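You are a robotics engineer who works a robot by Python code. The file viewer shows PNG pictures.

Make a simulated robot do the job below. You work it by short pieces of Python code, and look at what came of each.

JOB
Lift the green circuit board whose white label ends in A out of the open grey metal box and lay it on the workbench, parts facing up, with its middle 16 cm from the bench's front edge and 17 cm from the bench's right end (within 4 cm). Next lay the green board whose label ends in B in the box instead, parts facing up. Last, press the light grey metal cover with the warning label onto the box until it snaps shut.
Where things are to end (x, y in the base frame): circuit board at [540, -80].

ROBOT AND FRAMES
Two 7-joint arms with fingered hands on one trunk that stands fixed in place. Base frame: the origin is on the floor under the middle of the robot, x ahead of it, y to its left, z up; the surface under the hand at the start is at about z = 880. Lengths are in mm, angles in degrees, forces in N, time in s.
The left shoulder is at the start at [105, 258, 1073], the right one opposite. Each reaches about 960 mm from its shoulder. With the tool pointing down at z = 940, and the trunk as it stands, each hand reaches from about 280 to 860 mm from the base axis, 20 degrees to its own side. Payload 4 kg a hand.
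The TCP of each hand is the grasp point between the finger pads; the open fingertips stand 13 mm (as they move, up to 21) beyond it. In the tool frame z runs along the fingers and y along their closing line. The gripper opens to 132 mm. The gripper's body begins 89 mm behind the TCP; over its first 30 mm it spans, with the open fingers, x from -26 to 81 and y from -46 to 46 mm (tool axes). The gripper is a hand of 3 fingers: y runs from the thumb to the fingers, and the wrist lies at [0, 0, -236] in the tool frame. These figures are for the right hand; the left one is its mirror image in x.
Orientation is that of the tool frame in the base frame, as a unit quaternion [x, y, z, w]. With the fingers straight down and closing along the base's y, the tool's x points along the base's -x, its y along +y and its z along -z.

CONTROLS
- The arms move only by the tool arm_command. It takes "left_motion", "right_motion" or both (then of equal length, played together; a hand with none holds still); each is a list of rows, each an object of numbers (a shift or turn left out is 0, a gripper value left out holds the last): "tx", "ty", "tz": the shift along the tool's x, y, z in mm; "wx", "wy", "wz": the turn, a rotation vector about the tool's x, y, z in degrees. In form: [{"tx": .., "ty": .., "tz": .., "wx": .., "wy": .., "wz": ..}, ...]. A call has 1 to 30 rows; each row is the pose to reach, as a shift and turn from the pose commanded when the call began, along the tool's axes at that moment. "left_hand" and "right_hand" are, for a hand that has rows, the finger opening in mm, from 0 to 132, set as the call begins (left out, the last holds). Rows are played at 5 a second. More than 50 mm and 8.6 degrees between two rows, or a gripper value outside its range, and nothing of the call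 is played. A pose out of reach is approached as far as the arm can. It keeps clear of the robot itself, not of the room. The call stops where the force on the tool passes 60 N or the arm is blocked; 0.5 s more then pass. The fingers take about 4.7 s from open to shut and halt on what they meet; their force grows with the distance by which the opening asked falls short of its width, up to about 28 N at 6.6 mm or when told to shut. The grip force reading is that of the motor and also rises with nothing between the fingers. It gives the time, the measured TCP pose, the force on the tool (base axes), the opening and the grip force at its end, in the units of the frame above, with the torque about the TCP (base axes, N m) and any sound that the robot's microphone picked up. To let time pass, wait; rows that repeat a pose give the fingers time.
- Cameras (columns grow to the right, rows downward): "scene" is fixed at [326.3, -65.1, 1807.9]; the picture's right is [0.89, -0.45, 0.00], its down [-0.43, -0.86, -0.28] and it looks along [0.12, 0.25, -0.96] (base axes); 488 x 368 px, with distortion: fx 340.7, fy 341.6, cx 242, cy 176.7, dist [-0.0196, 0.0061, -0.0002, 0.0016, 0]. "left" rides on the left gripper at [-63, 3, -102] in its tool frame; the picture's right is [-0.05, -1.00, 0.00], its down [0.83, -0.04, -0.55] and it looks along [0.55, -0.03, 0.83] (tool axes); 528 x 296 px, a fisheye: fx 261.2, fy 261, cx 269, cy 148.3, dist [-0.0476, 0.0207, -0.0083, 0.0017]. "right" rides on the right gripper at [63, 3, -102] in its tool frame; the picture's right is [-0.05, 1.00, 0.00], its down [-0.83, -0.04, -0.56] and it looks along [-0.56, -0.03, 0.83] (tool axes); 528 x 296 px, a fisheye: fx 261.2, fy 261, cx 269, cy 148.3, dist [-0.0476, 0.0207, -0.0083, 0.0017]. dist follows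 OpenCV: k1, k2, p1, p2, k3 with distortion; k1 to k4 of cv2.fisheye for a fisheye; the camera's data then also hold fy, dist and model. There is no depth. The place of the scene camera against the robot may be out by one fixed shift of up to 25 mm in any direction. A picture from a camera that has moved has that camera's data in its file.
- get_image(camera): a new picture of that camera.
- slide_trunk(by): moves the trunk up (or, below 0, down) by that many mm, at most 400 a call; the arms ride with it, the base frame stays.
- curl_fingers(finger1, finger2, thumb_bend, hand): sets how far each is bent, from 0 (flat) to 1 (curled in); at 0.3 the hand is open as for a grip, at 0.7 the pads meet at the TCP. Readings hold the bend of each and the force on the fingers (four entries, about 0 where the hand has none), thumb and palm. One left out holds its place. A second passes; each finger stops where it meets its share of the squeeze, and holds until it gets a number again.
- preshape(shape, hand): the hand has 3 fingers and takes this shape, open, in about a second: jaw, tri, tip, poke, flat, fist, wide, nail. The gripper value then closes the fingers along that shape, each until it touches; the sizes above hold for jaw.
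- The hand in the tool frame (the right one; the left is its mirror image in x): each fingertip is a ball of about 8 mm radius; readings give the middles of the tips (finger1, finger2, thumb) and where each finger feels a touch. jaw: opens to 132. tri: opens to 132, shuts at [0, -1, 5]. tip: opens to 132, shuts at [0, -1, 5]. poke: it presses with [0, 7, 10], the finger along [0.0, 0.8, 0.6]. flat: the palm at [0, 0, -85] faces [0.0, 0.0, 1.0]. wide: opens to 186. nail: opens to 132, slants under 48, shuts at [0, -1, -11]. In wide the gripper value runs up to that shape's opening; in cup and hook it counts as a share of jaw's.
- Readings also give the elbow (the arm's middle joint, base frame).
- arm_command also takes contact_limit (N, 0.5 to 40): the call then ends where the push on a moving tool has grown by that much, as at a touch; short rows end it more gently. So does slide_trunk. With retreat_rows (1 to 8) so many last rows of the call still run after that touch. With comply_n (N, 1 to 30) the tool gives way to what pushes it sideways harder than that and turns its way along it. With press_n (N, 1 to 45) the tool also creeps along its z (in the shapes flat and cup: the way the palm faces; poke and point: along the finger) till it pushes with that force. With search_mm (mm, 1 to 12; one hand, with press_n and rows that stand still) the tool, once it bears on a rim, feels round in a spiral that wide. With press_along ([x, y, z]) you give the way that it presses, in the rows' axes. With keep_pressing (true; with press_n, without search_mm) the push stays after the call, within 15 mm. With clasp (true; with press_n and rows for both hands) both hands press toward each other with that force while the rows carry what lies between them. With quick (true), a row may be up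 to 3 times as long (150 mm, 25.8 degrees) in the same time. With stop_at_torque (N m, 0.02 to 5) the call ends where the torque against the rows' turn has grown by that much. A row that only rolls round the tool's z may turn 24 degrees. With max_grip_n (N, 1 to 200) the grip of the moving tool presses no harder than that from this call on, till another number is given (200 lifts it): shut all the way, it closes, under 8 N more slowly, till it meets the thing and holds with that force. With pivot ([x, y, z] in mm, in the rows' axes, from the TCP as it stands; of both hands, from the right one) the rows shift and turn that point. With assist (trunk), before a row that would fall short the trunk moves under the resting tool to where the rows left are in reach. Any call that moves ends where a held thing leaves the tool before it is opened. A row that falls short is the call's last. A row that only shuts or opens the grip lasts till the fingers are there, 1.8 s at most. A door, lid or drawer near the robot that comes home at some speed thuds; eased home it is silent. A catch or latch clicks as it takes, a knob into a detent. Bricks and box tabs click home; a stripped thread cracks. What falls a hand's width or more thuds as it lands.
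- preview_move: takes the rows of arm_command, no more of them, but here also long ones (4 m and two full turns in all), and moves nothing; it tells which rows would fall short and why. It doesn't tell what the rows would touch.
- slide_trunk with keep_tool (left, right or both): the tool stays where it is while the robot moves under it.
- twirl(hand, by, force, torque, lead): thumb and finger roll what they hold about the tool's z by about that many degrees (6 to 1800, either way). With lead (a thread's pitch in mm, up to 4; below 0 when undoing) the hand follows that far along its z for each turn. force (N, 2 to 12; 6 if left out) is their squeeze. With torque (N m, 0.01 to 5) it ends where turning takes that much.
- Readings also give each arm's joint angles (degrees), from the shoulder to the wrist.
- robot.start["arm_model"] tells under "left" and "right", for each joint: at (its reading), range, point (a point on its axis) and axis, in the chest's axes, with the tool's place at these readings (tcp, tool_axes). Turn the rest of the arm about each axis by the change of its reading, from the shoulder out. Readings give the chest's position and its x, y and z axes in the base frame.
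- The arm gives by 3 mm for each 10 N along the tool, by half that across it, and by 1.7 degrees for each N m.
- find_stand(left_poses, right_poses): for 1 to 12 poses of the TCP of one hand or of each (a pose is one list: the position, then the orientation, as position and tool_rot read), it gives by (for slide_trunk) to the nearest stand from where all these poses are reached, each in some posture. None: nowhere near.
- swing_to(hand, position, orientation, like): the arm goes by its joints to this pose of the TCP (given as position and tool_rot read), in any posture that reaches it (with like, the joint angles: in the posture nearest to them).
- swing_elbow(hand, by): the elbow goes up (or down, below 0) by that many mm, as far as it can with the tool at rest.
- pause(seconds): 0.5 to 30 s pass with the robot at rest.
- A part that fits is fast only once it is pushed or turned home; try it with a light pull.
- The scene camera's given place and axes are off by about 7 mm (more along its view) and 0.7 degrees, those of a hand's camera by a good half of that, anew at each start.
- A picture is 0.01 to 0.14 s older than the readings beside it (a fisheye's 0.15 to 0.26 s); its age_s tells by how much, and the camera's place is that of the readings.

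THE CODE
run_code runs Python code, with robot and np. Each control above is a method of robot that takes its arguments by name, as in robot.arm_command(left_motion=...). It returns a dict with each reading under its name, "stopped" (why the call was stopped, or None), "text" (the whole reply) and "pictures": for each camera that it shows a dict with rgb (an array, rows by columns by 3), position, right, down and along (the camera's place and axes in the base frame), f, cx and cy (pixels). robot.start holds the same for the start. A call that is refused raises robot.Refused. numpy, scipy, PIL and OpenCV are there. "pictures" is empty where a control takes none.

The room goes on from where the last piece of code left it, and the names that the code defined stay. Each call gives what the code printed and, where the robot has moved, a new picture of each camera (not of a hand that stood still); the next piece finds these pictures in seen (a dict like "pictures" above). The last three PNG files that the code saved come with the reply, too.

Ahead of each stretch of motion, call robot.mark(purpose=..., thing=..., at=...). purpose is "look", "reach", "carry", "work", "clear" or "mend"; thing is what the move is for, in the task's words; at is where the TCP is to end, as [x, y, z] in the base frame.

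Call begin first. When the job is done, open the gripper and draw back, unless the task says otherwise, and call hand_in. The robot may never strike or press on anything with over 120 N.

Request:
begin()

```text
The code runs in /workdir/runs/start0.
time: 0.0
left_position: [532.0, 423.1, 1115.8]
left_tool_rot: [0.0, 1.0, -0.001, 0.0]
left_ft_force: [0.3, 0.0, -0.6]
left_moment: [-0.02, -0.04, 0.0]
left_gripper_width: 132.1
left_grip_force: 0.1
left_shape: jaw
left_bend: [0.3, 0.3, 0.3]
left_finger forces: [0.0, 0.1, 0.0, 0.1, 0.1, 0.0]
left_fingertips: [[-11.9, 74.0, 4.5], [12.2, 74.3, 4.7], [0.3, -74.8, 4.0]]
left_joint angles: [154.8, 68.4, -103.3, 104.8, 116.0, -115.5, 130.3]
left_elbow: [214.4, 562.0, 1181.3]
right_position: [563.9, -35.1, 1107.8]
right_tool_rot: [0.0, 1.0, -0.001, -0.001]
right_ft_force: [-0.4, 0.0, 0.3]
right_moment: [0.02, 0.02, 0.03]
right_gripper_width: 131.8
right_grip_force: 0.1
right_shape: jaw
right_bend: [0.3, 0.3, 0.3]
right_finger forces: [0.0, 0.1, 0.0, 0.0, 0.1, 0.0]
right_fingertips: [[11.4, 74.3, 5.6], [-11.1, 73.7, 5.2], [-0.3, -74.5, 4.0]]
right_joint angles: [123.3, 20.9, -68.1, 95.0, 109.5, -115.2, -8.4]
right_elbow: [416.5, -351.2, 1179.5]
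trunk travel left (down, up): [-123.0, 338.0]
chest position: [71.4, 2.6, 1082.9]
chest axes: [[0.9563, -0.0006, -0.2924], [0.0002, 1.0, -0.0015], [0.2924, 0.0013, 0.9563]]
at 0 s; pictures: scene, right, left
```

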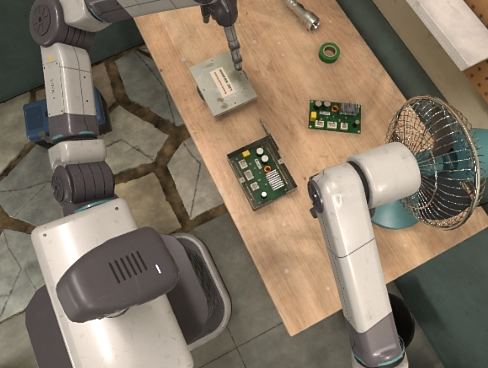

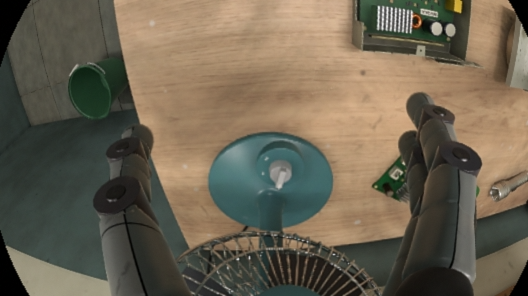

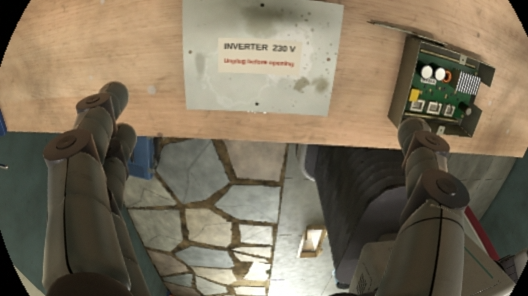

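```python
import cv2, json
from PIL import Image
S=robot.start
print(S.keys())
for k,p in S['pictures'].items():
    print(k,{a:(b if a!='rgb' else b.shape) for a,b in p.items()})
def crop(p,box,s,name):
    im=Image.fromarray(p['rgb']).crop(box)
    im=im.resize((im.width*s,im.height*s),Image.BICUBIC); im.save(name)
P=S['pictures']
crop(P['scene'],(170,30,400,230),5,'a.png')
crop(P['left'],(340,0,528,160),6,'b.png')
crop(P['right'],(330,0,528,220),5,'c.png')
print(S['arm_model'])
```

```text
dict_keys(['stopped', 'text', 'time', 'left_position', 'left_tool_rot', 'left_ft_force', 'left_moment', 'left_gripper_width', 'left_grip_force', 'left_shape', 'left_bend', 'left_finger forces', 'left_fingertips', 'left_joint angles', 'left_elbow', 'right_position', 'right_tool_rot', 'right_ft_force', 'right_moment', 'right_gripper_width', 'right_grip_force', 'right_shape', 'right_bend', 'right_finger forces', 'right_fingertips', 'right_joint angles', 'right_elbow', 'trunk travel left (down, up)', 'chest position', 'chest axes', 'pictures', 'arm_model'])
scene {'position': array([ 326.3,  -65.1, 1807.9]), 'right': array([ 0.8945, -0.447 ,  0.    ]), 'down': array([-0.4296, -0.8598, -0.276 ]), 'along': array([ 0.1233,  0.2469, -0.9612]), 'f': 340.7, 'cx': 242.0, 'cy': 176.7, 'fy': 341.6, 'dist': array([-0.0196,  0.0061, -0.0002,  0.0016,  0.    ]), 'model': 'radial', 'age_s': 0.088, 'rgb': (368, 488, 3)}
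right {'position': array([ 500.3,  -31.8, 1208.7]), 'right': array([ 0.0531,  0.9986, -0.001 ]), 'down': array([ 0.8304, -0.0436,  0.5556]), 'along': array([ 0.5547, -0.0304, -0.8315]), 'f': 261.2, 'cx': 269.0, 'cy': 148.3, 'fy': 261.0, 'dist': array([-0.0476,  0.0207, -0.0083,  0.0017]), 'model': 'fisheye', 'age_s': 0.228, 'rgb': (296, 528, 3)}
left {'position': array([ 594.3,  425.6, 1218. ]), 'right': array([ 5.260e-02, -9.986e-01,  3.000e-04]), 'down': array([-0.8307, -0.0435,  0.555 ]), 'along': array([-0.5542, -0.0296, -0.8318]), 'f': 261.2, 'cx': 269.0, 'cy': 148.3, 'fy': 261.0, 'dist': array([-0.0476,  0.0207, -0.0083,  0.0017]), 'model': 'fisheye', 'age_s': 0.193, 'rgb': (296, 528, 3)}
{'left': {'at': [154.84, 68.44, -103.32, 104.8, 116.0, -115.5, 130.28], 'range': [[-66.0, 170.0], [-23.0, 147.0], [-147.0, 147.0], [2.0, 144.0], [-164.0, 164.0], [-115.0, 115.0], [-172.0, 172.0]], 'point': [[34.2, 183.1, 0.0], [34.2, 256.6, 0.1], [49.9, 351.3, 34.2], [105.1, 561.0, 136.6], [177.8, 516.9, 225.8], [352.4, 418.8, 393.9], [368.7, 418.9, 341.4]], 'axis': [[0.0004, -1.0, -0.0014], [-0.9073, -0.001, 0.4205], [-0.1541, -0.9296, -0.3347], [0.7928, 0.0858, -0.6034], [-0.5308, 0.5839, -0.6143], [-0.6168, -0.7632, -0.1926], [-0.2961, -0.0017, 0.9551]], 'slides': [False, False, False, False, False, False, False], 'tcp': [422.4, 419.2, 168.2], 'tool_axes': [[-0.9551, -0.0006, -0.2961], [-0.0011, 1.0, 0.0014], [0.2961, 0.0017, -0.9551]]}, 'right': {'at': [123.33, 20.86, -68.1, 95.03, 109.5, -115.22, -8.4], 'range': [[-66.0, 170.0], [-23.0, 147.0], [-147.0, 147.0], [2.0, 144.0], [-164.0, 164.0], [-115.0, 115.0], [-172.0, 172.0]], 'point': [[34.4, -186.2, -0.5], [34.4, -259.7, -0.6], [113.7, -296.1, 52.1], [300.9, -353.5, 190.5], [325.5, -255.8, 261.5], [387.0, -38.9, 393.9], [403.3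, -38.8, 341.4]], 'axis': [[0.0004, -1.0, -0.0014], [0.5537, 0.0014, -0.8327], [0.7783, -0.3565, 0.5169], [-0.6242, -0.3498, 0.6986], [-0.0002, 0.8942, 0.4476], [0.9448, -0.1464, 0.293], [0.2965, 0.0016, -0.955]], 'slides': [False, False, False, False, False, False, False], 'tcp': [457.0, -38.5, 168.2], 'tool_axes': [[-0.955, 0.0003, -0.2965], [-0.0002, 1.0, 0.0016], [0.2965, 0.0016, -0.955]]}}
at 0 s; pictures: a.png, b.png, c.png
```

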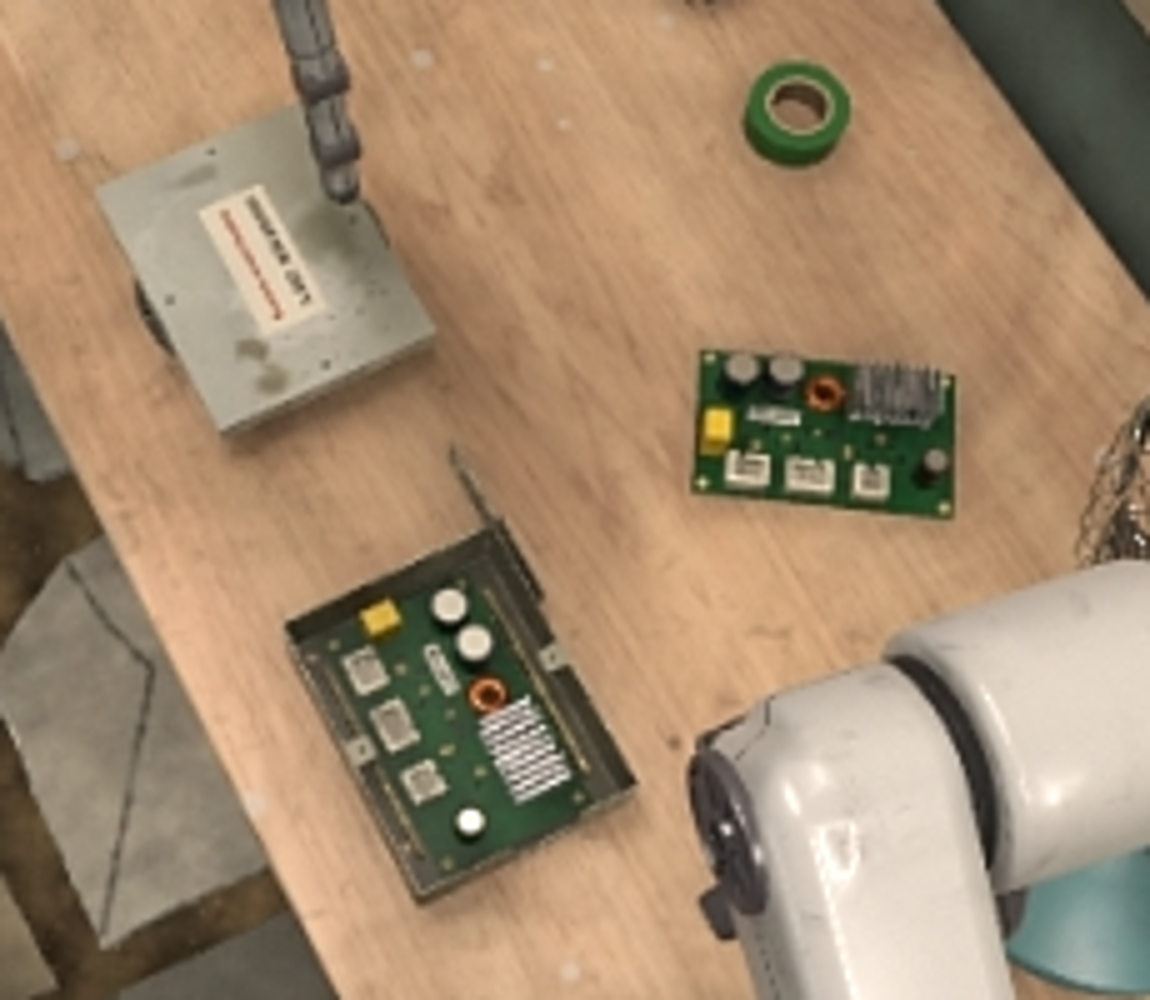

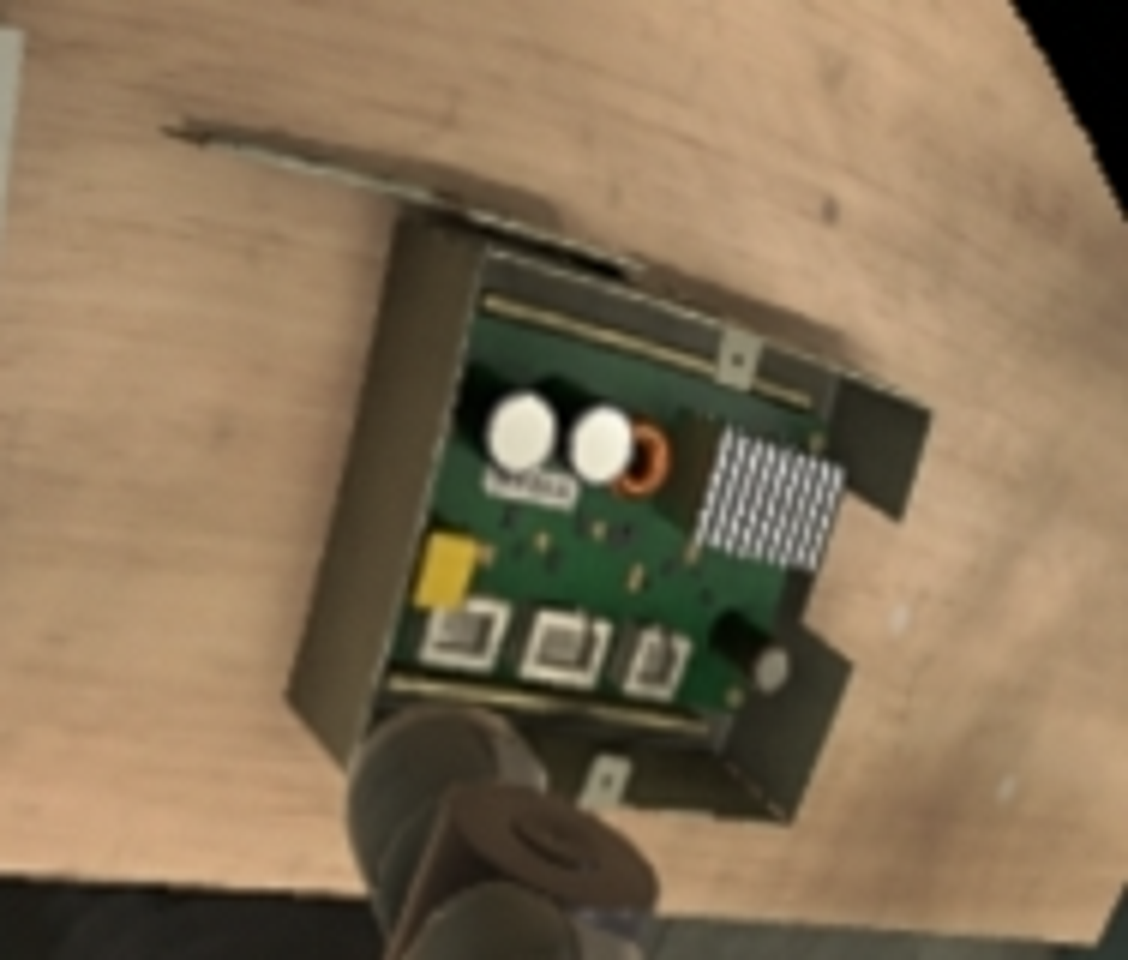

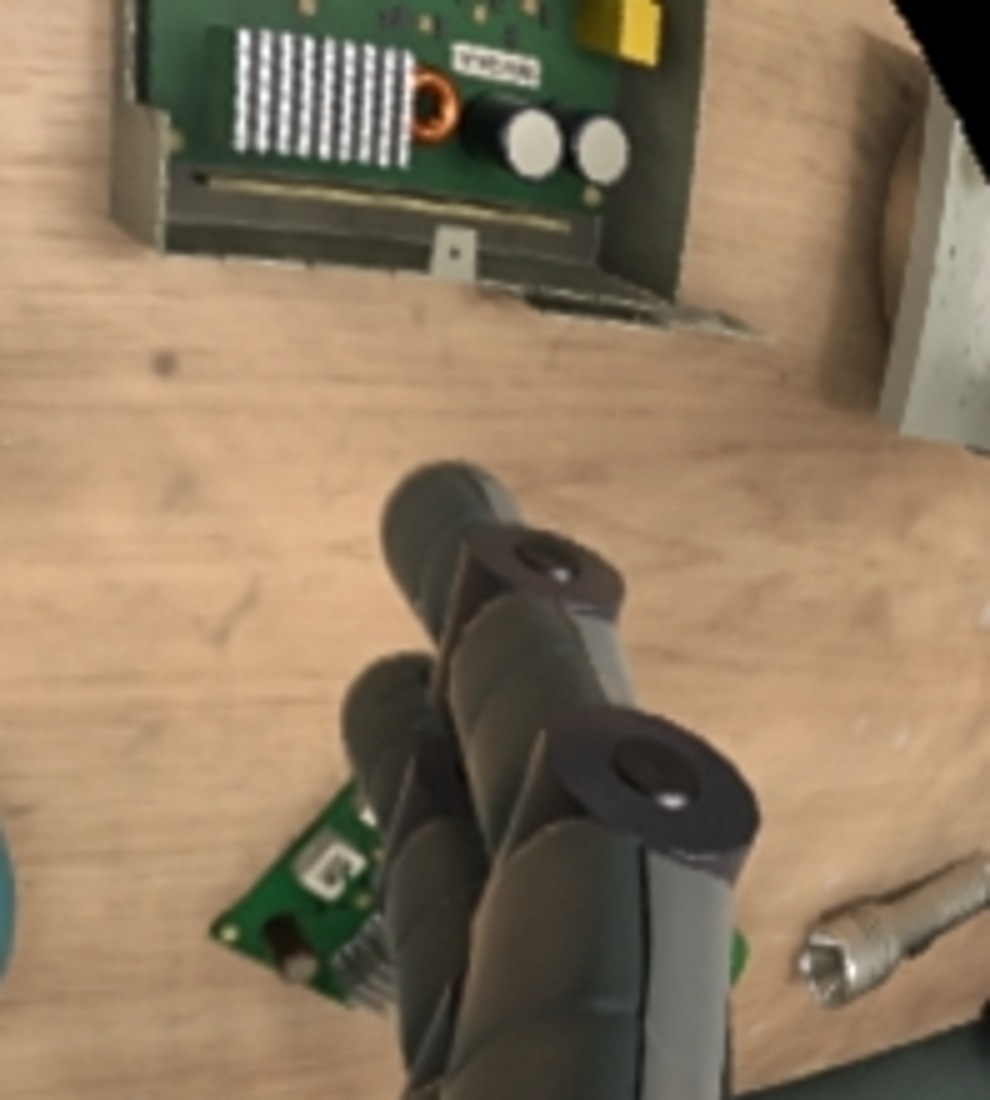

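```python
from scipy.spatial.transform import Rotation as Rot
np.set_printoptions(precision=1,suppress=True,linewidth=160)
def K(p): return np.array([[p['f'],0,p['cx']],[0,p['fy'],p['cy']],[0,0,1.]])
def Rm(p): return np.array([p['right'],p['down'],p['along']]).T
def ray(p,u,v):
    pt=np.array([[[u,v]]],float)
    if p['model']=='fisheye': n=cv2.fisheye.undistortPoints(pt,K(p),np.array(p['dist'],float))[0,0]
    else: n=cv2.undistortPoints(pt,K(p),np.array(p['dist'],float))[0,0]
    d=Rm(p)@np.array([n[0],n[1],1.]); return np.array(p['position'],float),d/np.linalg.norm(d)
def onz(p,u,v,z):
    o,d=ray(p,u,v); return o+d*(z-o[2])/d[2]
def proj(p,X):
    X=np.atleast_2d(np.array(X,float)); c=(X-p['position'])@Rm(p)
    if p['model']=='fisheye':
        r=np.hypot(c[:,0],c[:,1]); th=np.arctan2(r,c[:,2]); k=p['dist']
        td=th*(1+k[0]*th**2+k[1]*th**4+k[2]*th**6+k[3]*th**8); s=td/np.maximum(r,1e-9)
        return np.c_[p['f']*c[:,0]*s+p['cx'],p['fy']*c[:,1]*s+p['cy']]
    return cv2.projectPoints(c.reshape(-1,1,3),np.zeros(3),np.zeros(3),K(p),np.array(p['dist'],float))[0].reshape(-1,2)
def tri(obs):
    A=np.zeros((3,3));b=np.zeros(3);rs=[ray(*o) for o in obs]
    for o,d in rs:
        M=np.eye(3)-np.outer(d,d);A+=M;b+=M@o
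    X=np.linalg.solve(A,b)
    return X,np.array([np.linalg.norm(np.cross(X-o,d)) for o,d in rs])
def uc(box,s,x,y): return (box[0]+(x+.5)/s-.5, box[1]+(y+.5)/s-.5)
def ortho(p,x0,x1,y0,y1,z,s,name=None,grid=20):
    # picture: up=+x, left=+y
    xs=np.arange(x1,x0,-1/s); ys=np.arange(y1,y0,-1/s)
    Y,X=np.meshgrid(ys,xs); uv=proj(p,np.c_[X.ravel(),Y.ravel(),np.full(X.size,z)]).astype(np.float32)
    im=cv2.remap(p['rgb'],uv[:,0].reshape(X.shape),uv[:,1].reshape(X.shape),cv2.INTER_CUBIC)
    if grid:
        ov=im.copy()
        for x in range(int(np.ceil(x0/grid)*grid),int(x1),grid):
            r=int((x1-x)*s); cv2.line(ov,(0,r),(im.shape[1],r),(0,255,255),1)
        for y in range(int(np.ceil(y0/grid)*grid),int(y1),grid):
            c=int((y1-y)*s); cv2.line(ov,(c,0),(c,im.shape[0]),(0,255,255),1)
        im=cv2.addWeighted(im,.75,ov,.25,0)
        for x in range(int(np.ceil(x0/grid)*grid),int(x1),grid):
            cv2.putText(im,str(x),(0,int((x1-x)*s)),0,.4,(0,0,255),1)
        for y in range(int(np.ceil(y0/grid)*grid),int(y1),grid):
            cv2.putText(im,str(y),(int((y1-y)*s),12),0,.4,(0,0,255),1)
    if name: Image.fromarray(im).save(name)
    return im
sc=lambda x,y:(P['scene'],)+uc((170,30),5,x,y)
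lf=lambda x,y:(P['left'],)+uc((340,0),6,x,y)
rt=lambda x,y:(P['right'],)+uc((330,0),5,x,y)
for n,o in dict(cap1=[sc(449,605),lf(522,432),rt(600,150)],cap2=[sc(475,642),lf(602,443),rt(532,143)],
 tabfar=[sc(553,657),lf(738,358),rt(455,253)],tabnear=[sc(359,750),lf(606,782)],
 cornerFL=[sc(497,525),lf(486,247),rt(677,303)],cornerFR=[sc(637,785),lf(931,410),rt(163,252)],
 cornerNR=[sc(418,900),lf(790,823)],tip=[sc(452,447),lf(168,131),rt(765,336)],
 yellow=[sc(380,617),lf(447,570)],smallcap=[sc(470,822),lf(770,668)],
 hsFR=[sc(571,775),lf(843,465),rt(235,150)],hsFL=[sc(527,697),lf(725,425),rt(410,168)],hsNR=[sc(520,803),lf(815,568),rt(238,30)],hsNL=[sc(477,722),lf(698,542),rt(413,52)],
 ).items(): print(n,*tri(o))
ortho(P['scene'],330,900,-300,560,880,1.4,'a.png',50)
```

```text
cap1 [523.3 207.4 912.2] [5.9 6.7 1.7]
cap2 [525.5 182.1 912.7] [5.1 6.3 1.9]
tabfar [557.2 153.3 923.1] [4.4 6.3 2.2]
tabnear [440.1 153.1 922. ] [6. 6.]
cornerFL [564.2 235.5 923.2] [3.2 7.2 4.7]
cornerFR [562.9  71.3 922.6] [3.4 5.1 1.8]
cornerNR [432.   66.9 918.3] [6. 6.]
tip [572.3 302.1 897.2] [3.8 6.2 2.7]
yellow [486.5 218.9 912.6] [6.4 6.4]
smallcap [476.5  94.  911.3] [5.1 5.1]
hsFR [537.6  92.6 913.1] [5.1 6.2 1.2]
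hsFL [537.5 142.3 912.8] [5.5 7.1 1.6]
hsNR [506.8  91.5 913.1] [6.3 6.8 0.9]
hsNL [506.2 141.  913.5] [5.9 6.6 0.8]
at 0 s; pictures: a.png
```

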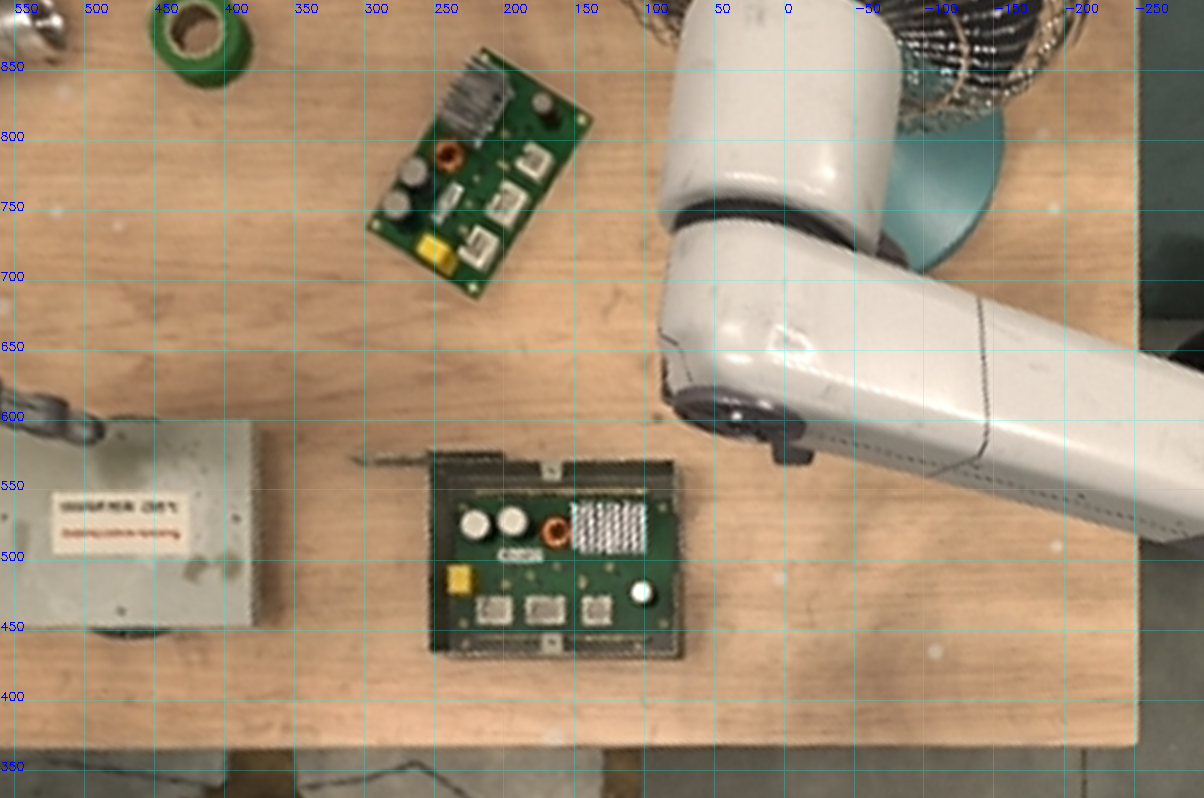

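```python
def snap(c,n=4):
    ps=[robot.get_image(camera=c)['pictures'][c] for i in range(n)]
    p=dict(ps[-1]); p['rgb']=np.mean([q['rgb'].astype(float) for q in ps],0).round().astype(np.uint8); return p
P0={c:snap(c) for c in ['scene','left','right']}
def gam(im,g=.7): return (255*(im/255.)**g).astype(np.uint8)
ims=[gam(ortho(P0[c],400,620,40,330,921,3.5)) for c in P0]
for n,i in zip('abc',ims): Image.fromarray(i).save(n+'.png')
for n,o in dict(cap1=[lf(522,432),rt(600,150)],cap2=[lf(602,443),rt(532,143)],
 tabfar=[lf(738,358),rt(455,253)],
 cornerFL=[lf(486,247),rt(677,303)],cornerFR=[lf(931,410),rt(163,252)],tip=[lf(168,131),rt(765,336)],
 hsFR=[lf(843,465),rt(235,150)],hsFL=[lf(725,425),rt(410,168)],hsNR=[lf(815,568),rt(238,30)],hsNL=[lf(698,542),rt(413,52)],spot=[lf(829,210),rt(165,362)],hole=[lf(817,438),rt(175,140)]
 ).items(): print(n,*tri(o))
```

```text
cap1 [525.5 204.9 912.5] [3.8 3.8]
cap2 [527.5 180.1 913. ] [3.8 3.8]
tabfar [559.  151.8 923.4] [4.1 4.1]
cornerFL [565.2 233.8 923. ] [5.8 5.8]
cornerFR [564.5  71.1 923.3] [3.4 3.4]
tip [574.2 302.  898.5] [4.3 4.3]
hsFR [539.9  91.7 914. ] [3.7 3.7]
hsFL [540.  141.2 913.7] [4.3 4.3]
hsNR [509.9  91.  914.8] [3.6 3.6]
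hsNL [508.9 139.5 914.5] [3.6 3.6]
spot [605.2  89.1 881.2] [3.9 3.9]
hole [541.4  83.6 893.3] [4. 4.]
at 0 s; pictures: a.png, b.png, c.png
```

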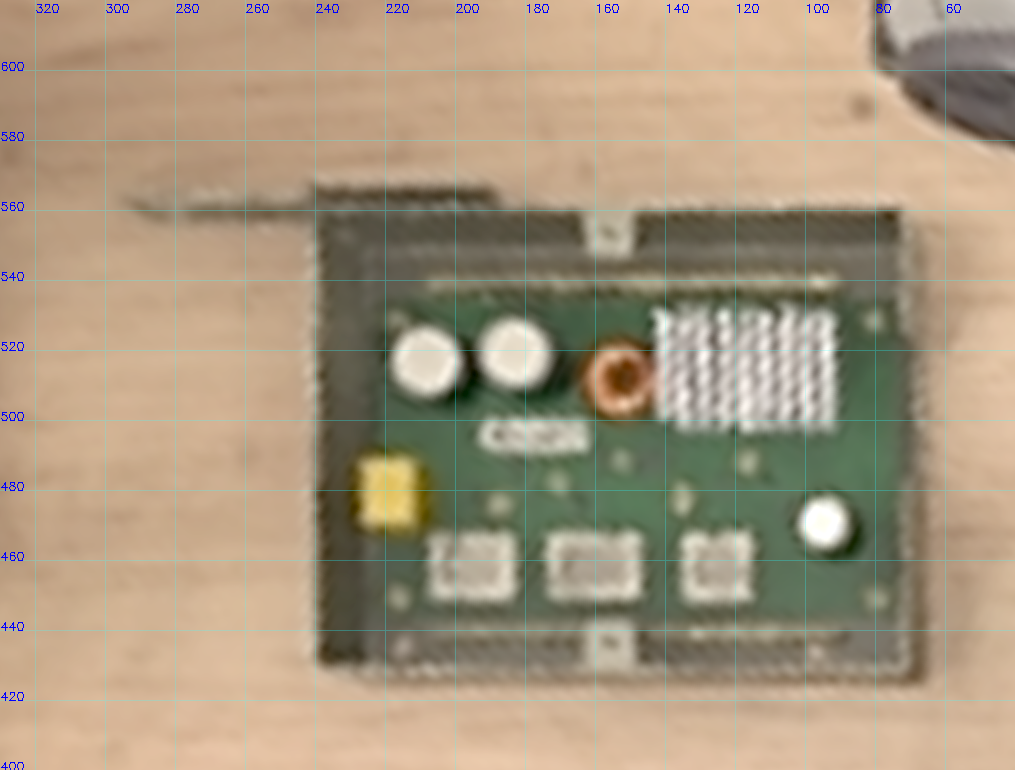

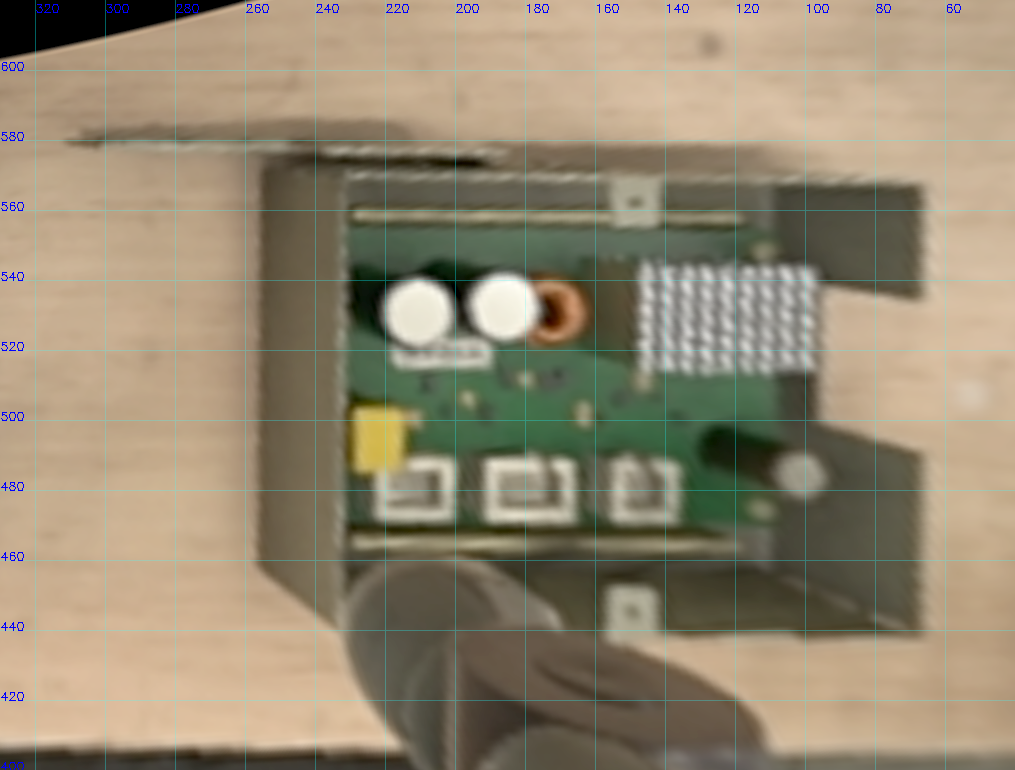

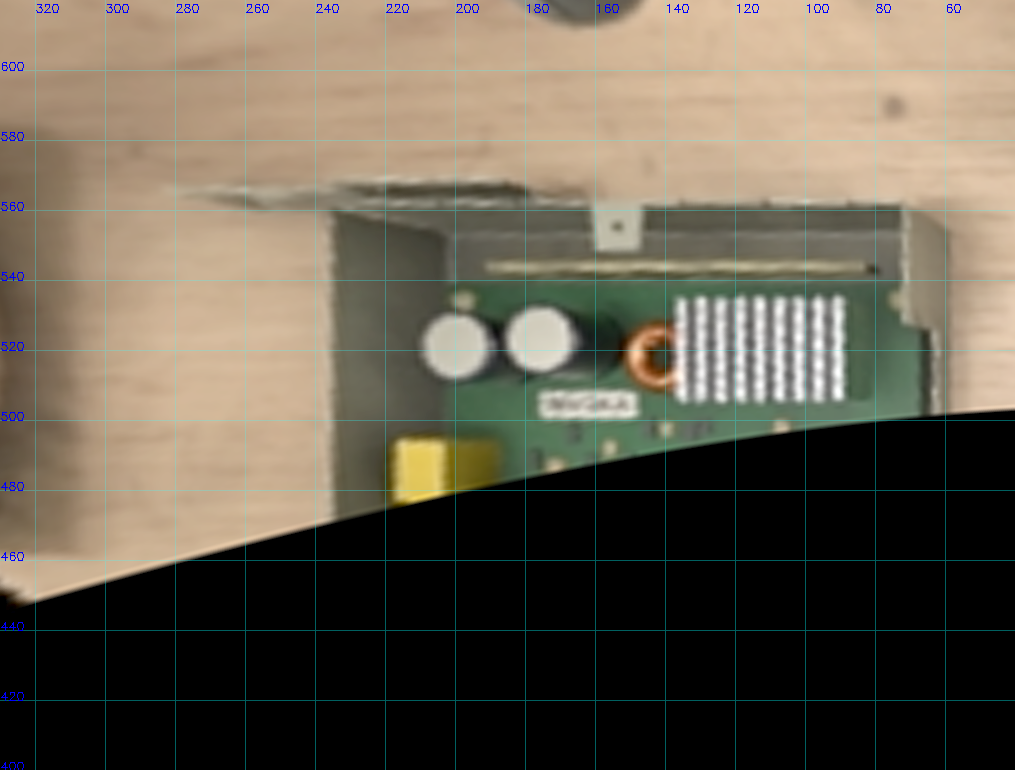

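```python
def pose(r,h): return np.array(r[h+'_position'],float),Rot.from_quat(r[h+'_tool_rot']).as_matrix()
def show(p,box,s,name,pts=None,balls=None,lines=None,g=.7):
    im=np.array(Image.fromarray(gam(p['rgb'],g)).crop(box).resize(((box[2]-box[0])*s,(box[3]-box[1])*s),Image.BICUBIC))
    f=lambda uv:((uv-np.array(box[:2])+.5)*s-.5)
    if pts is not None:
        for q in f(proj(p,pts)): cv2.circle(im,tuple(int(round(a)) for a in q),2,(255,0,0),-1)
    if balls is not None:
        for c in balls:
            d=c-p['position'];d/=np.linalg.norm(d);a=np.cross(d,[1,0,.1]);a/=np.linalg.norm(a);b=np.cross(d,a)
            t=np.linspace(0,2*np.pi,40)[:,None]
            for q in f(proj(p,c+8*(a*np.cos(t)+b*np.sin(t)))): cv2.circle(im,tuple(int(round(a)) for a in q),1,(255,0,0),-1)
    if lines is not None:
        for L in lines:
            L=np.array(L,float)
            for a,b in zip(L[:-1],L[1:]):
                q=f(proj(p,np.linspace(a,b,20))); cv2.polylines(im,[q.round().astype(np.int32)],False,(255,0,255),1)
    if name: Image.fromarray(im).save(name)
    return im
for h,n in (('right','a'),('left','b')):
    t,R=pose(S,h); show(P0[h],(0,0,528,296),3,n+'.png',balls=[t+R@np.array(x) for x in S[h+'_fingertips']])
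show(P0['scene'],(130,0,488,260),4,'c.png',g=1)
```

```text
at 0 s; pictures: a.png, b.png, c.png
```

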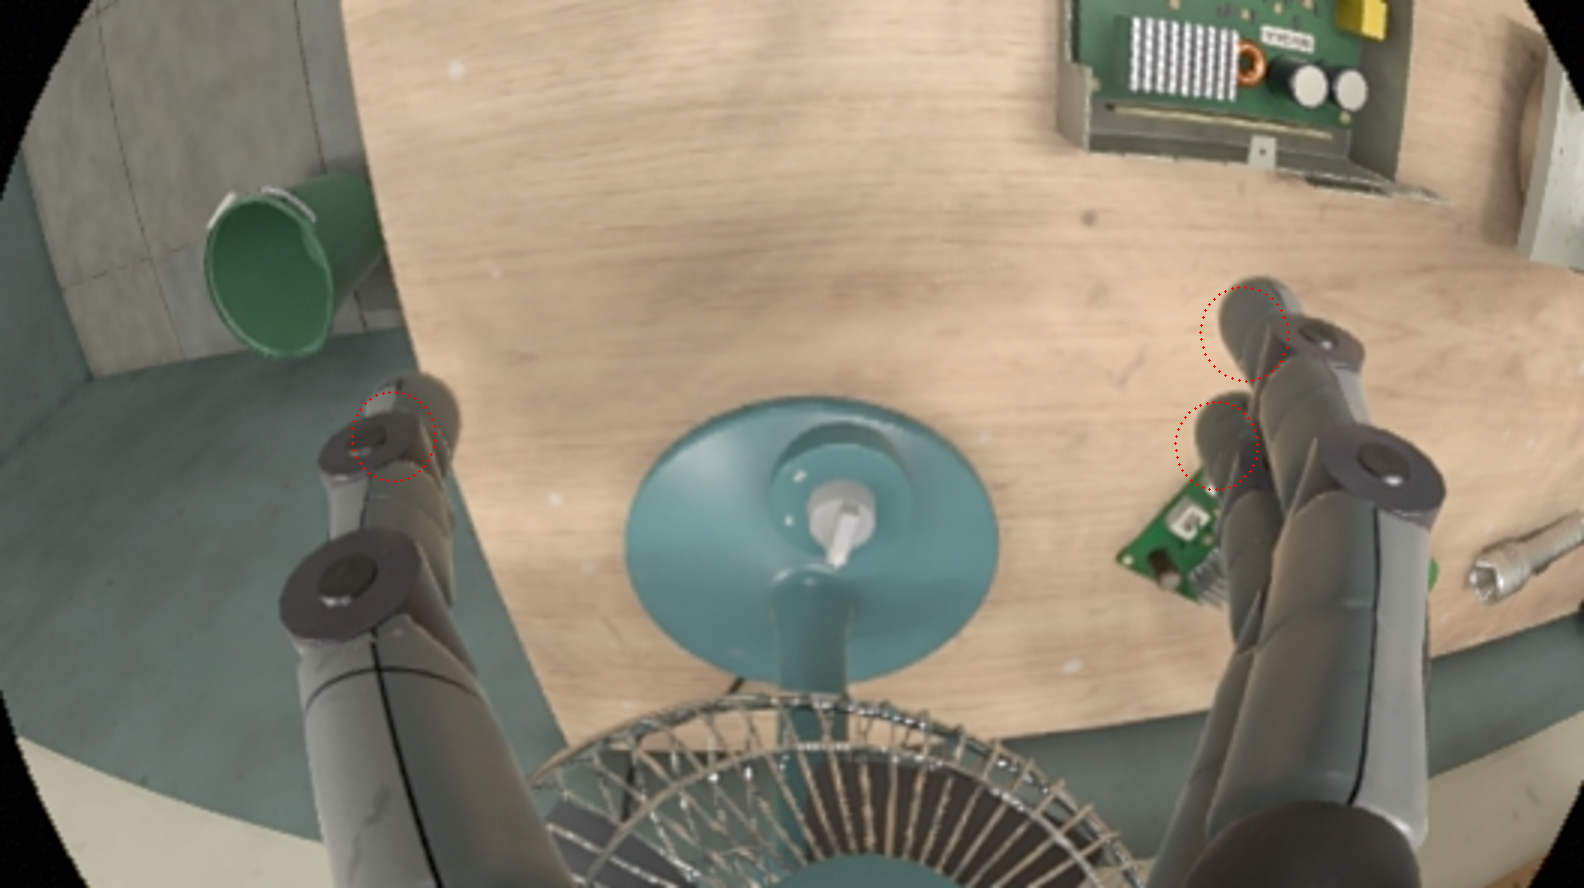

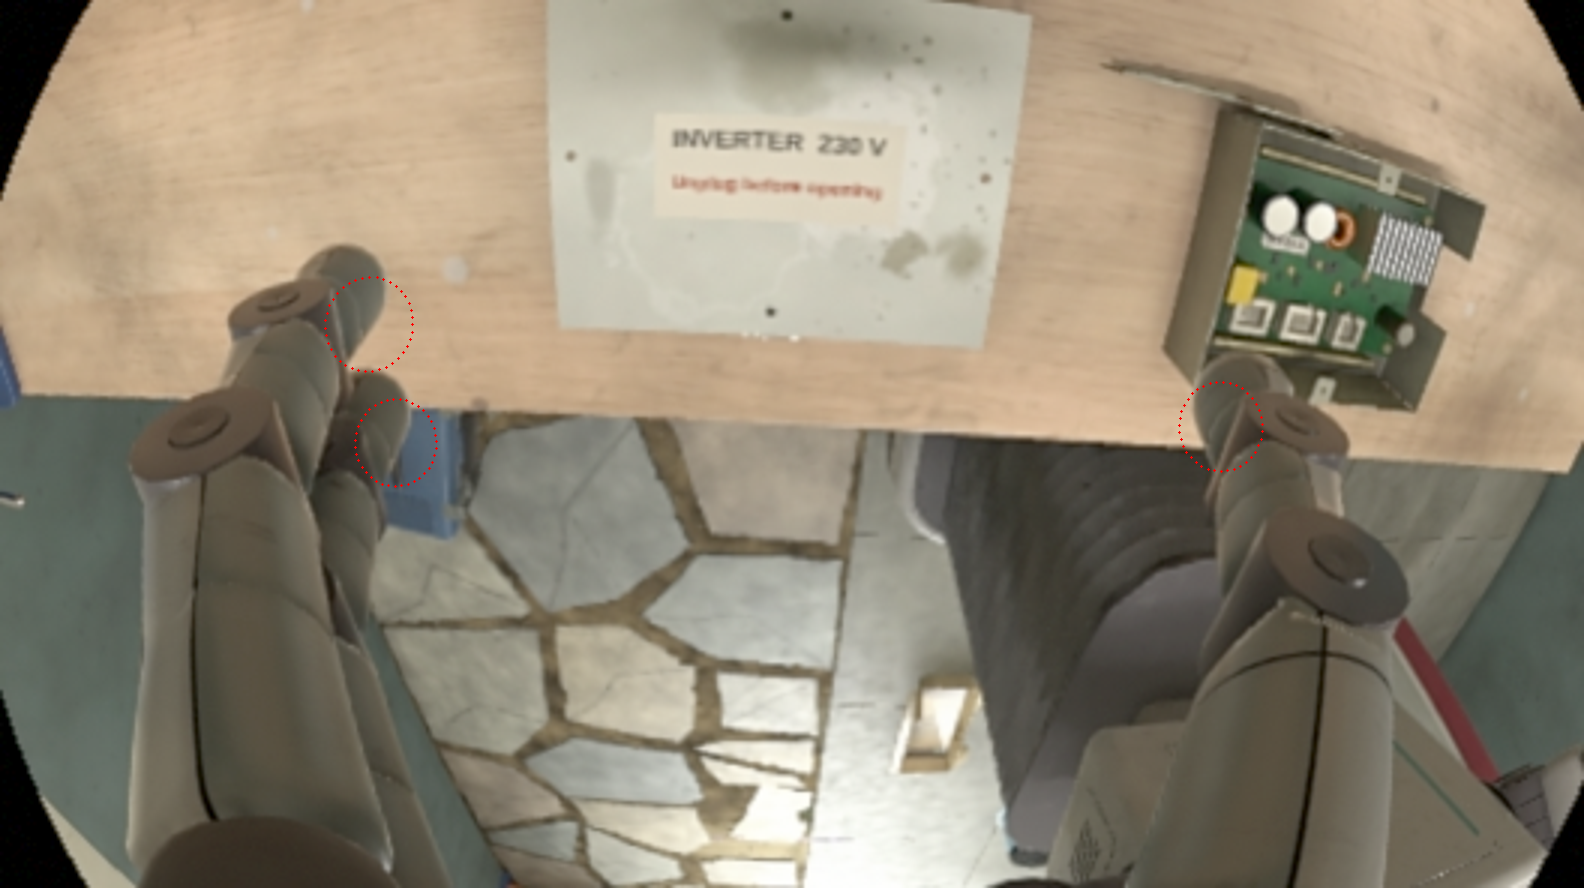

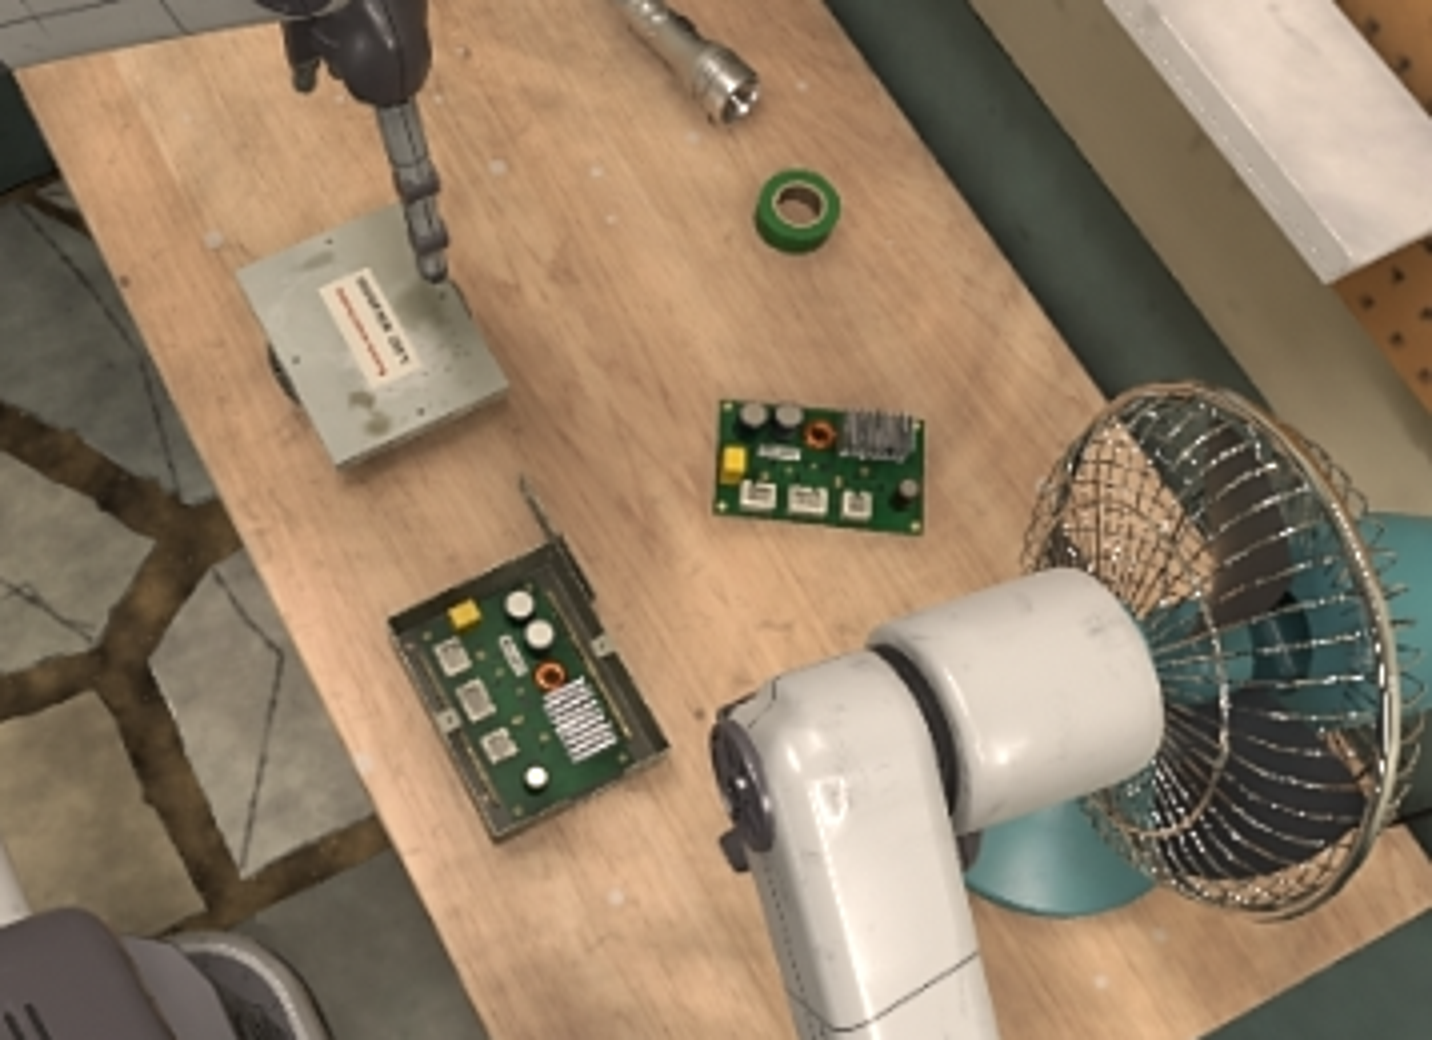

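```python
def tipsheet(p,r,h,name,s=10,w=24):
    t,R=pose(r,h); out=[];boxes=[]
    for x in r[h+'_fingertips']:
        u,v=proj(p,t+R@np.array(x))[0].round().astype(int); b=(u-w,v-w-6,u+w,v+w-6); boxes.append(b)
        out.append(show(p,b,s,None,balls=[t+R@np.array(x)]))
    Image.fromarray(np.hstack(out)).save(name); return boxes
bR=tipsheet(P0['right'],S,'right','a.png'); bL=tipsheet(P0['left'],S,'left','b.png'); print(bR,bL)
```

```text
[(np.int64(390), np.int64(81), np.int64(438), np.int64(129)), (np.int64(381), np.int64(118), np.int64(429), np.int64(166)), (np.int64(107), np.int64(115), np.int64(155), np.int64(163))] [(np.int64(99), np.int64(78), np.int64(147), np.int64(126)), (np.int64(107), np.int64(117), np.int64(155), np.int64(165)), (np.int64(383), np.int64(112), np.int64(431), np.int64(160))]
at 0 s; pictures: a.png, b.png
```

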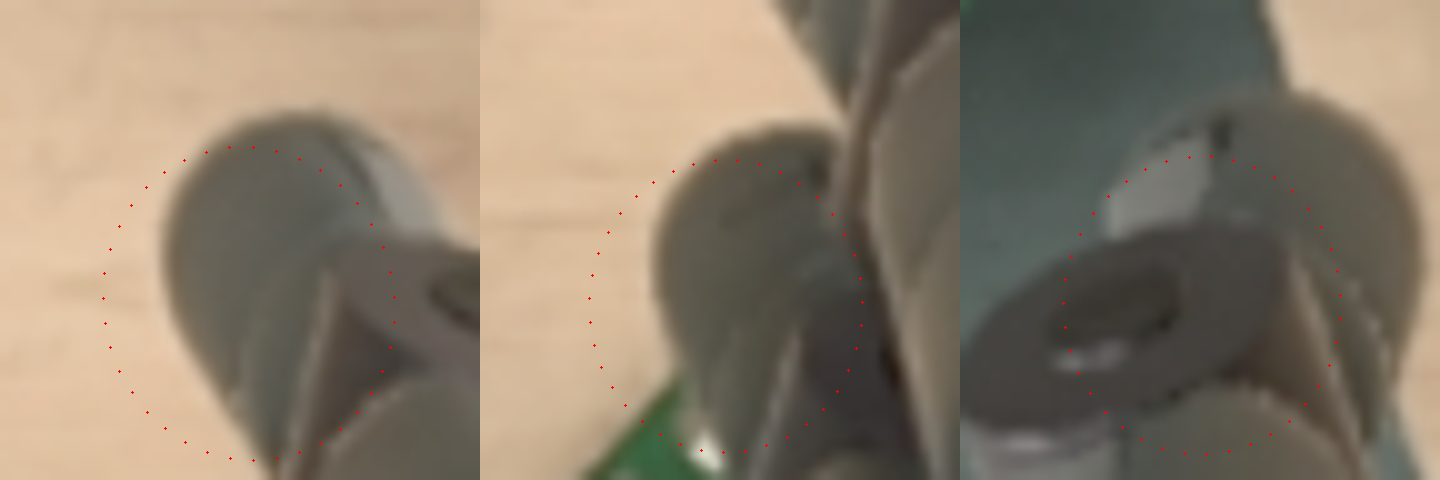

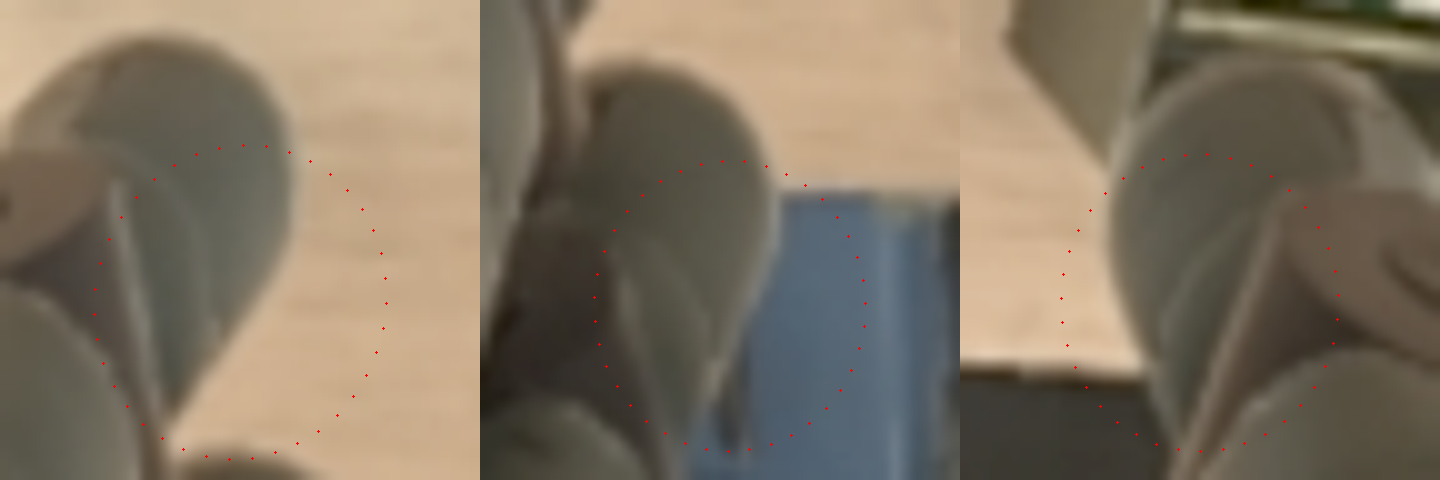

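```python
from scipy.optimize import least_squares
CAL={c:np.zeros(6) for c in ['scene','left','right']}
def cor(p,c,cal=None):
    x=(cal or CAL)[c]; q=dict(p); R=Rm(p); q['position']=np.array(p['position'])+R@x[:3]
    R2=R@Rot.from_rotvec(np.radians(x[3:])).as_matrix(); q['right'],q['down'],q['along']=R2.T; return q
VIEW={'s0':('scene',P0['scene']),'l0':('left',P0['left']),'r0':('right',P0['right'])}
def V(n): return cor(VIEW[n][1],VIEW[n][0])
s_=lambda x,y:('s0',)+uc((170,30),5,x,y)
l_=lambda x,y:('l0',)+uc((340,0),6,x,y)
r_=lambda x,y:('r0',)+uc((330,0),5,x,y)
s4=lambda x,y:('s0',)+uc((130,0),4,x,y)
l3=lambda x,y:('l0',)+uc((0,0),3,x,y)
r3=lambda x,y:('r0',)+uc((0,0),3,x,y)
OBS=dict(cap1=[s_(449,605),l_(522,432),r_(600,150)],cap2=[s_(475,642),l_(602,443),r_(532,143)],
 tabfar=[s_(553,657),l_(738,358),r_(455,253)],tabnear=[s_(359,750),l_(606,782)],
 cFL=[l_(486,247),r_(677,303)],cFR=[s_(637,785),l_(931,410),r_(163,252)],cNR=[s_(418,900),l_(790,823)],
 yellow=[s_(380,617),l_(447,570)],smallcap=[s_(470,822),l_(770,668)],
 hsFR=[s_(571,775),l_(843,465),r_(235,150)],hsFL=[s_(527,697),l_(725,425),r_(410,168)],hsNR=[s_(520,803),l_(815,568),r_(238,30)],hsNL=[s_(477,722),l_(698,542),r_(413,52)],
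 t_spot=[s_(675,743),l_(829,210),r_(165,362)],t_w1=[s4(617,898),r3(457,69)],t_w2=[s4(214,240),l3(455,269)],t_w3=[s4(1101,981),r3(555,499)],t_w4=[s4(1159,936),r3(588,567)],
 Bhole=[s4(916,527),r_(230,934)],cvNR=[s_(222,432),l3(981,347)],cvNL=[s_(96,191),l3(560,326)],cvFR=[s_(435,330),l3(1031,15),r_(900,432)],
 cvhN=[s_(170,300),l3(770,312)],cvhL=[s_(212,152),l3(571,156)],cvhR=[s_(326,364),l3(985,178)])
TIP=[]
def addtips(view,r,h,boxes,pts,tips):
    t,R=pose(r,h)
    for i,(b,ps) in enumerate(zip(boxes,pts)):
        for x,y in ps: TIP.append((view,t+R@np.array(tips[i]),uc(b,10,x-480*i,y)))
addtips('r0',S,'right',bR,[[(162,260),(175,190),(220,135),(290,111)],[(652,270),(665,200),(715,145),(785,124)],[(1423,250),(1408,175),(1360,115),(1290,91)]],[[12,74.1,4.9],[-12,74.1,4.9],[0,-74.7,4]])
addtips('l0',S,'left',bL,[[(295,185),(280,110),(230,55),(160,34)],[(778,205),(762,135),(715,82),(650,60)],[(1108,220),(1125,140),(1180,78),(1250,58)]],[[-12,74.1,4.9],[12,74.1,4.9],[0,-74.7,4]])
def BA(verbose=True):
    global CAL,PT
    names=list(OBS); X0=[tri([(V(v),u,w) for v,u,w in OBS[n]])[0] for n in names]
    cams=['scene','left','right']
    def f(x,det=False):
        cal={c:x[6*i:6*i+6] for i,c in enumerate(cams)}; X=x[19:].reshape(-1,3); zt=x[18]
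        vs={n:cor(p,c,cal) for n,(c,p) in VIEW.items()}; res=[]; D={}
        res+=list(cal['scene']/[13,13,13,.5,.5,.5])+list(cal['left']/[3,3,4,.3,.3,.3])+list(cal['right']/[3,3,4,.3,.3,.3])+[(zt-ZT[0])/ZT[1]]
        for n,Xn in zip(names,X):
            D[n]=[]
            for v,u,w in OBS[n]:
                e=proj(vs[v],Xn)[0]-[u,w]; res+=list(e/.5); D[n].append(np.hypot(*e))
            if n.startswith('t_'): res.append((Xn[2]-zt)/.3)
        for v,c,(u,w) in TIP:
            o,d=ray(vs[v],u,w); res.append((np.linalg.norm(np.cross(c-o,d))-8)/.6)
        return D if det else np.array(res)
    x=least_squares(f,np.r_[CAL['scene'],CAL['left'],CAL['right'],880,np.ravel(X0)],loss='soft_l1').x
    CAL={c:x[6*i:6*i+6] for i,c in enumerate(cams)}; PT=dict(zip(names,x[19:].reshape(-1,3))); D=f(x,True)
    for c in cams: print(c,np.array2string(CAL[c],precision=2))
    print('table',x[18])
    if verbose:
        for n in names: print(n,PT[n],np.array(D[n]))
ZT=(880,4)
BA()
```

```text
scene [13.3  -2.35 13.61 -0.27 -0.28  0.06]
left [-0.09  4.01  8.02  0.    0.58 -0.21]
right [-4.63  2.23 -1.83 -0.28 -0.06  0.09]
table 880.1071831835811
cap1 [524.3 203.7 912.3] [0.2 0.2 0.2]
cap2 [526.5 178.7 912.6] [0.2 0.1 0.1]
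tabfar [558.  150.  922.6] [0.2 0.1 0. ]
tabnear [441.9 150.2 922.8] [0. 0.]
cFL [564.2 232.5 922.9] [0.7 1.1]
cFR [564.   68.1 922.2] [0.4 0.4 0.1]
cNR [434.3  64.8 919.5] [0.2 0.1]
yellow [487.3 215.  912.5] [0. 0.]
smallcap [477.6  91.3 911.8] [0.3 0.2]
hsFR [538.9  89.3 912.7] [0.2 0.  0.1]
hsFL [538.8 139.3 912.6] [0.5 0.3 0.2]
hsNR [508.6  88.6 913.2] [0.8 0.2 0.2]
hsNL [507.7 137.8 913.5] [0.3 0.  0.1]
t_spot [604.9  86.  880.1] [0.5 0.4 0.1]
t_w1 [ 515.1 -191.8  880.1] [76.2  0.7]
t_w2 [457.6 586.4 880.1] [0.3 0.1]
t_w3 [ 752.8 -192.6  880.1] [0.3 0.2]
t_w4 [ 804.5 -185.1  880.1] [0.1 0.1]
Bhole [808.3 135.8 892.1] [0.3 0.2]
cvNR [453.  344.9 934.5] [0.5 0.2]
cvNL [453.4 515.8 934.4] [0.2 0.1]
cvFR [587.5 345.1 935.6] [0.4 0.1 0.2]
cvhN [462.7 430.6 935.2] [0.2 0.1]
cvhL [524.5 506.6 936.3] [0.1 0.1]
cvhR [523.4 354.6 936.3] [0. 0.]
at 0 s; pictures: none, as the robot has not moved
```

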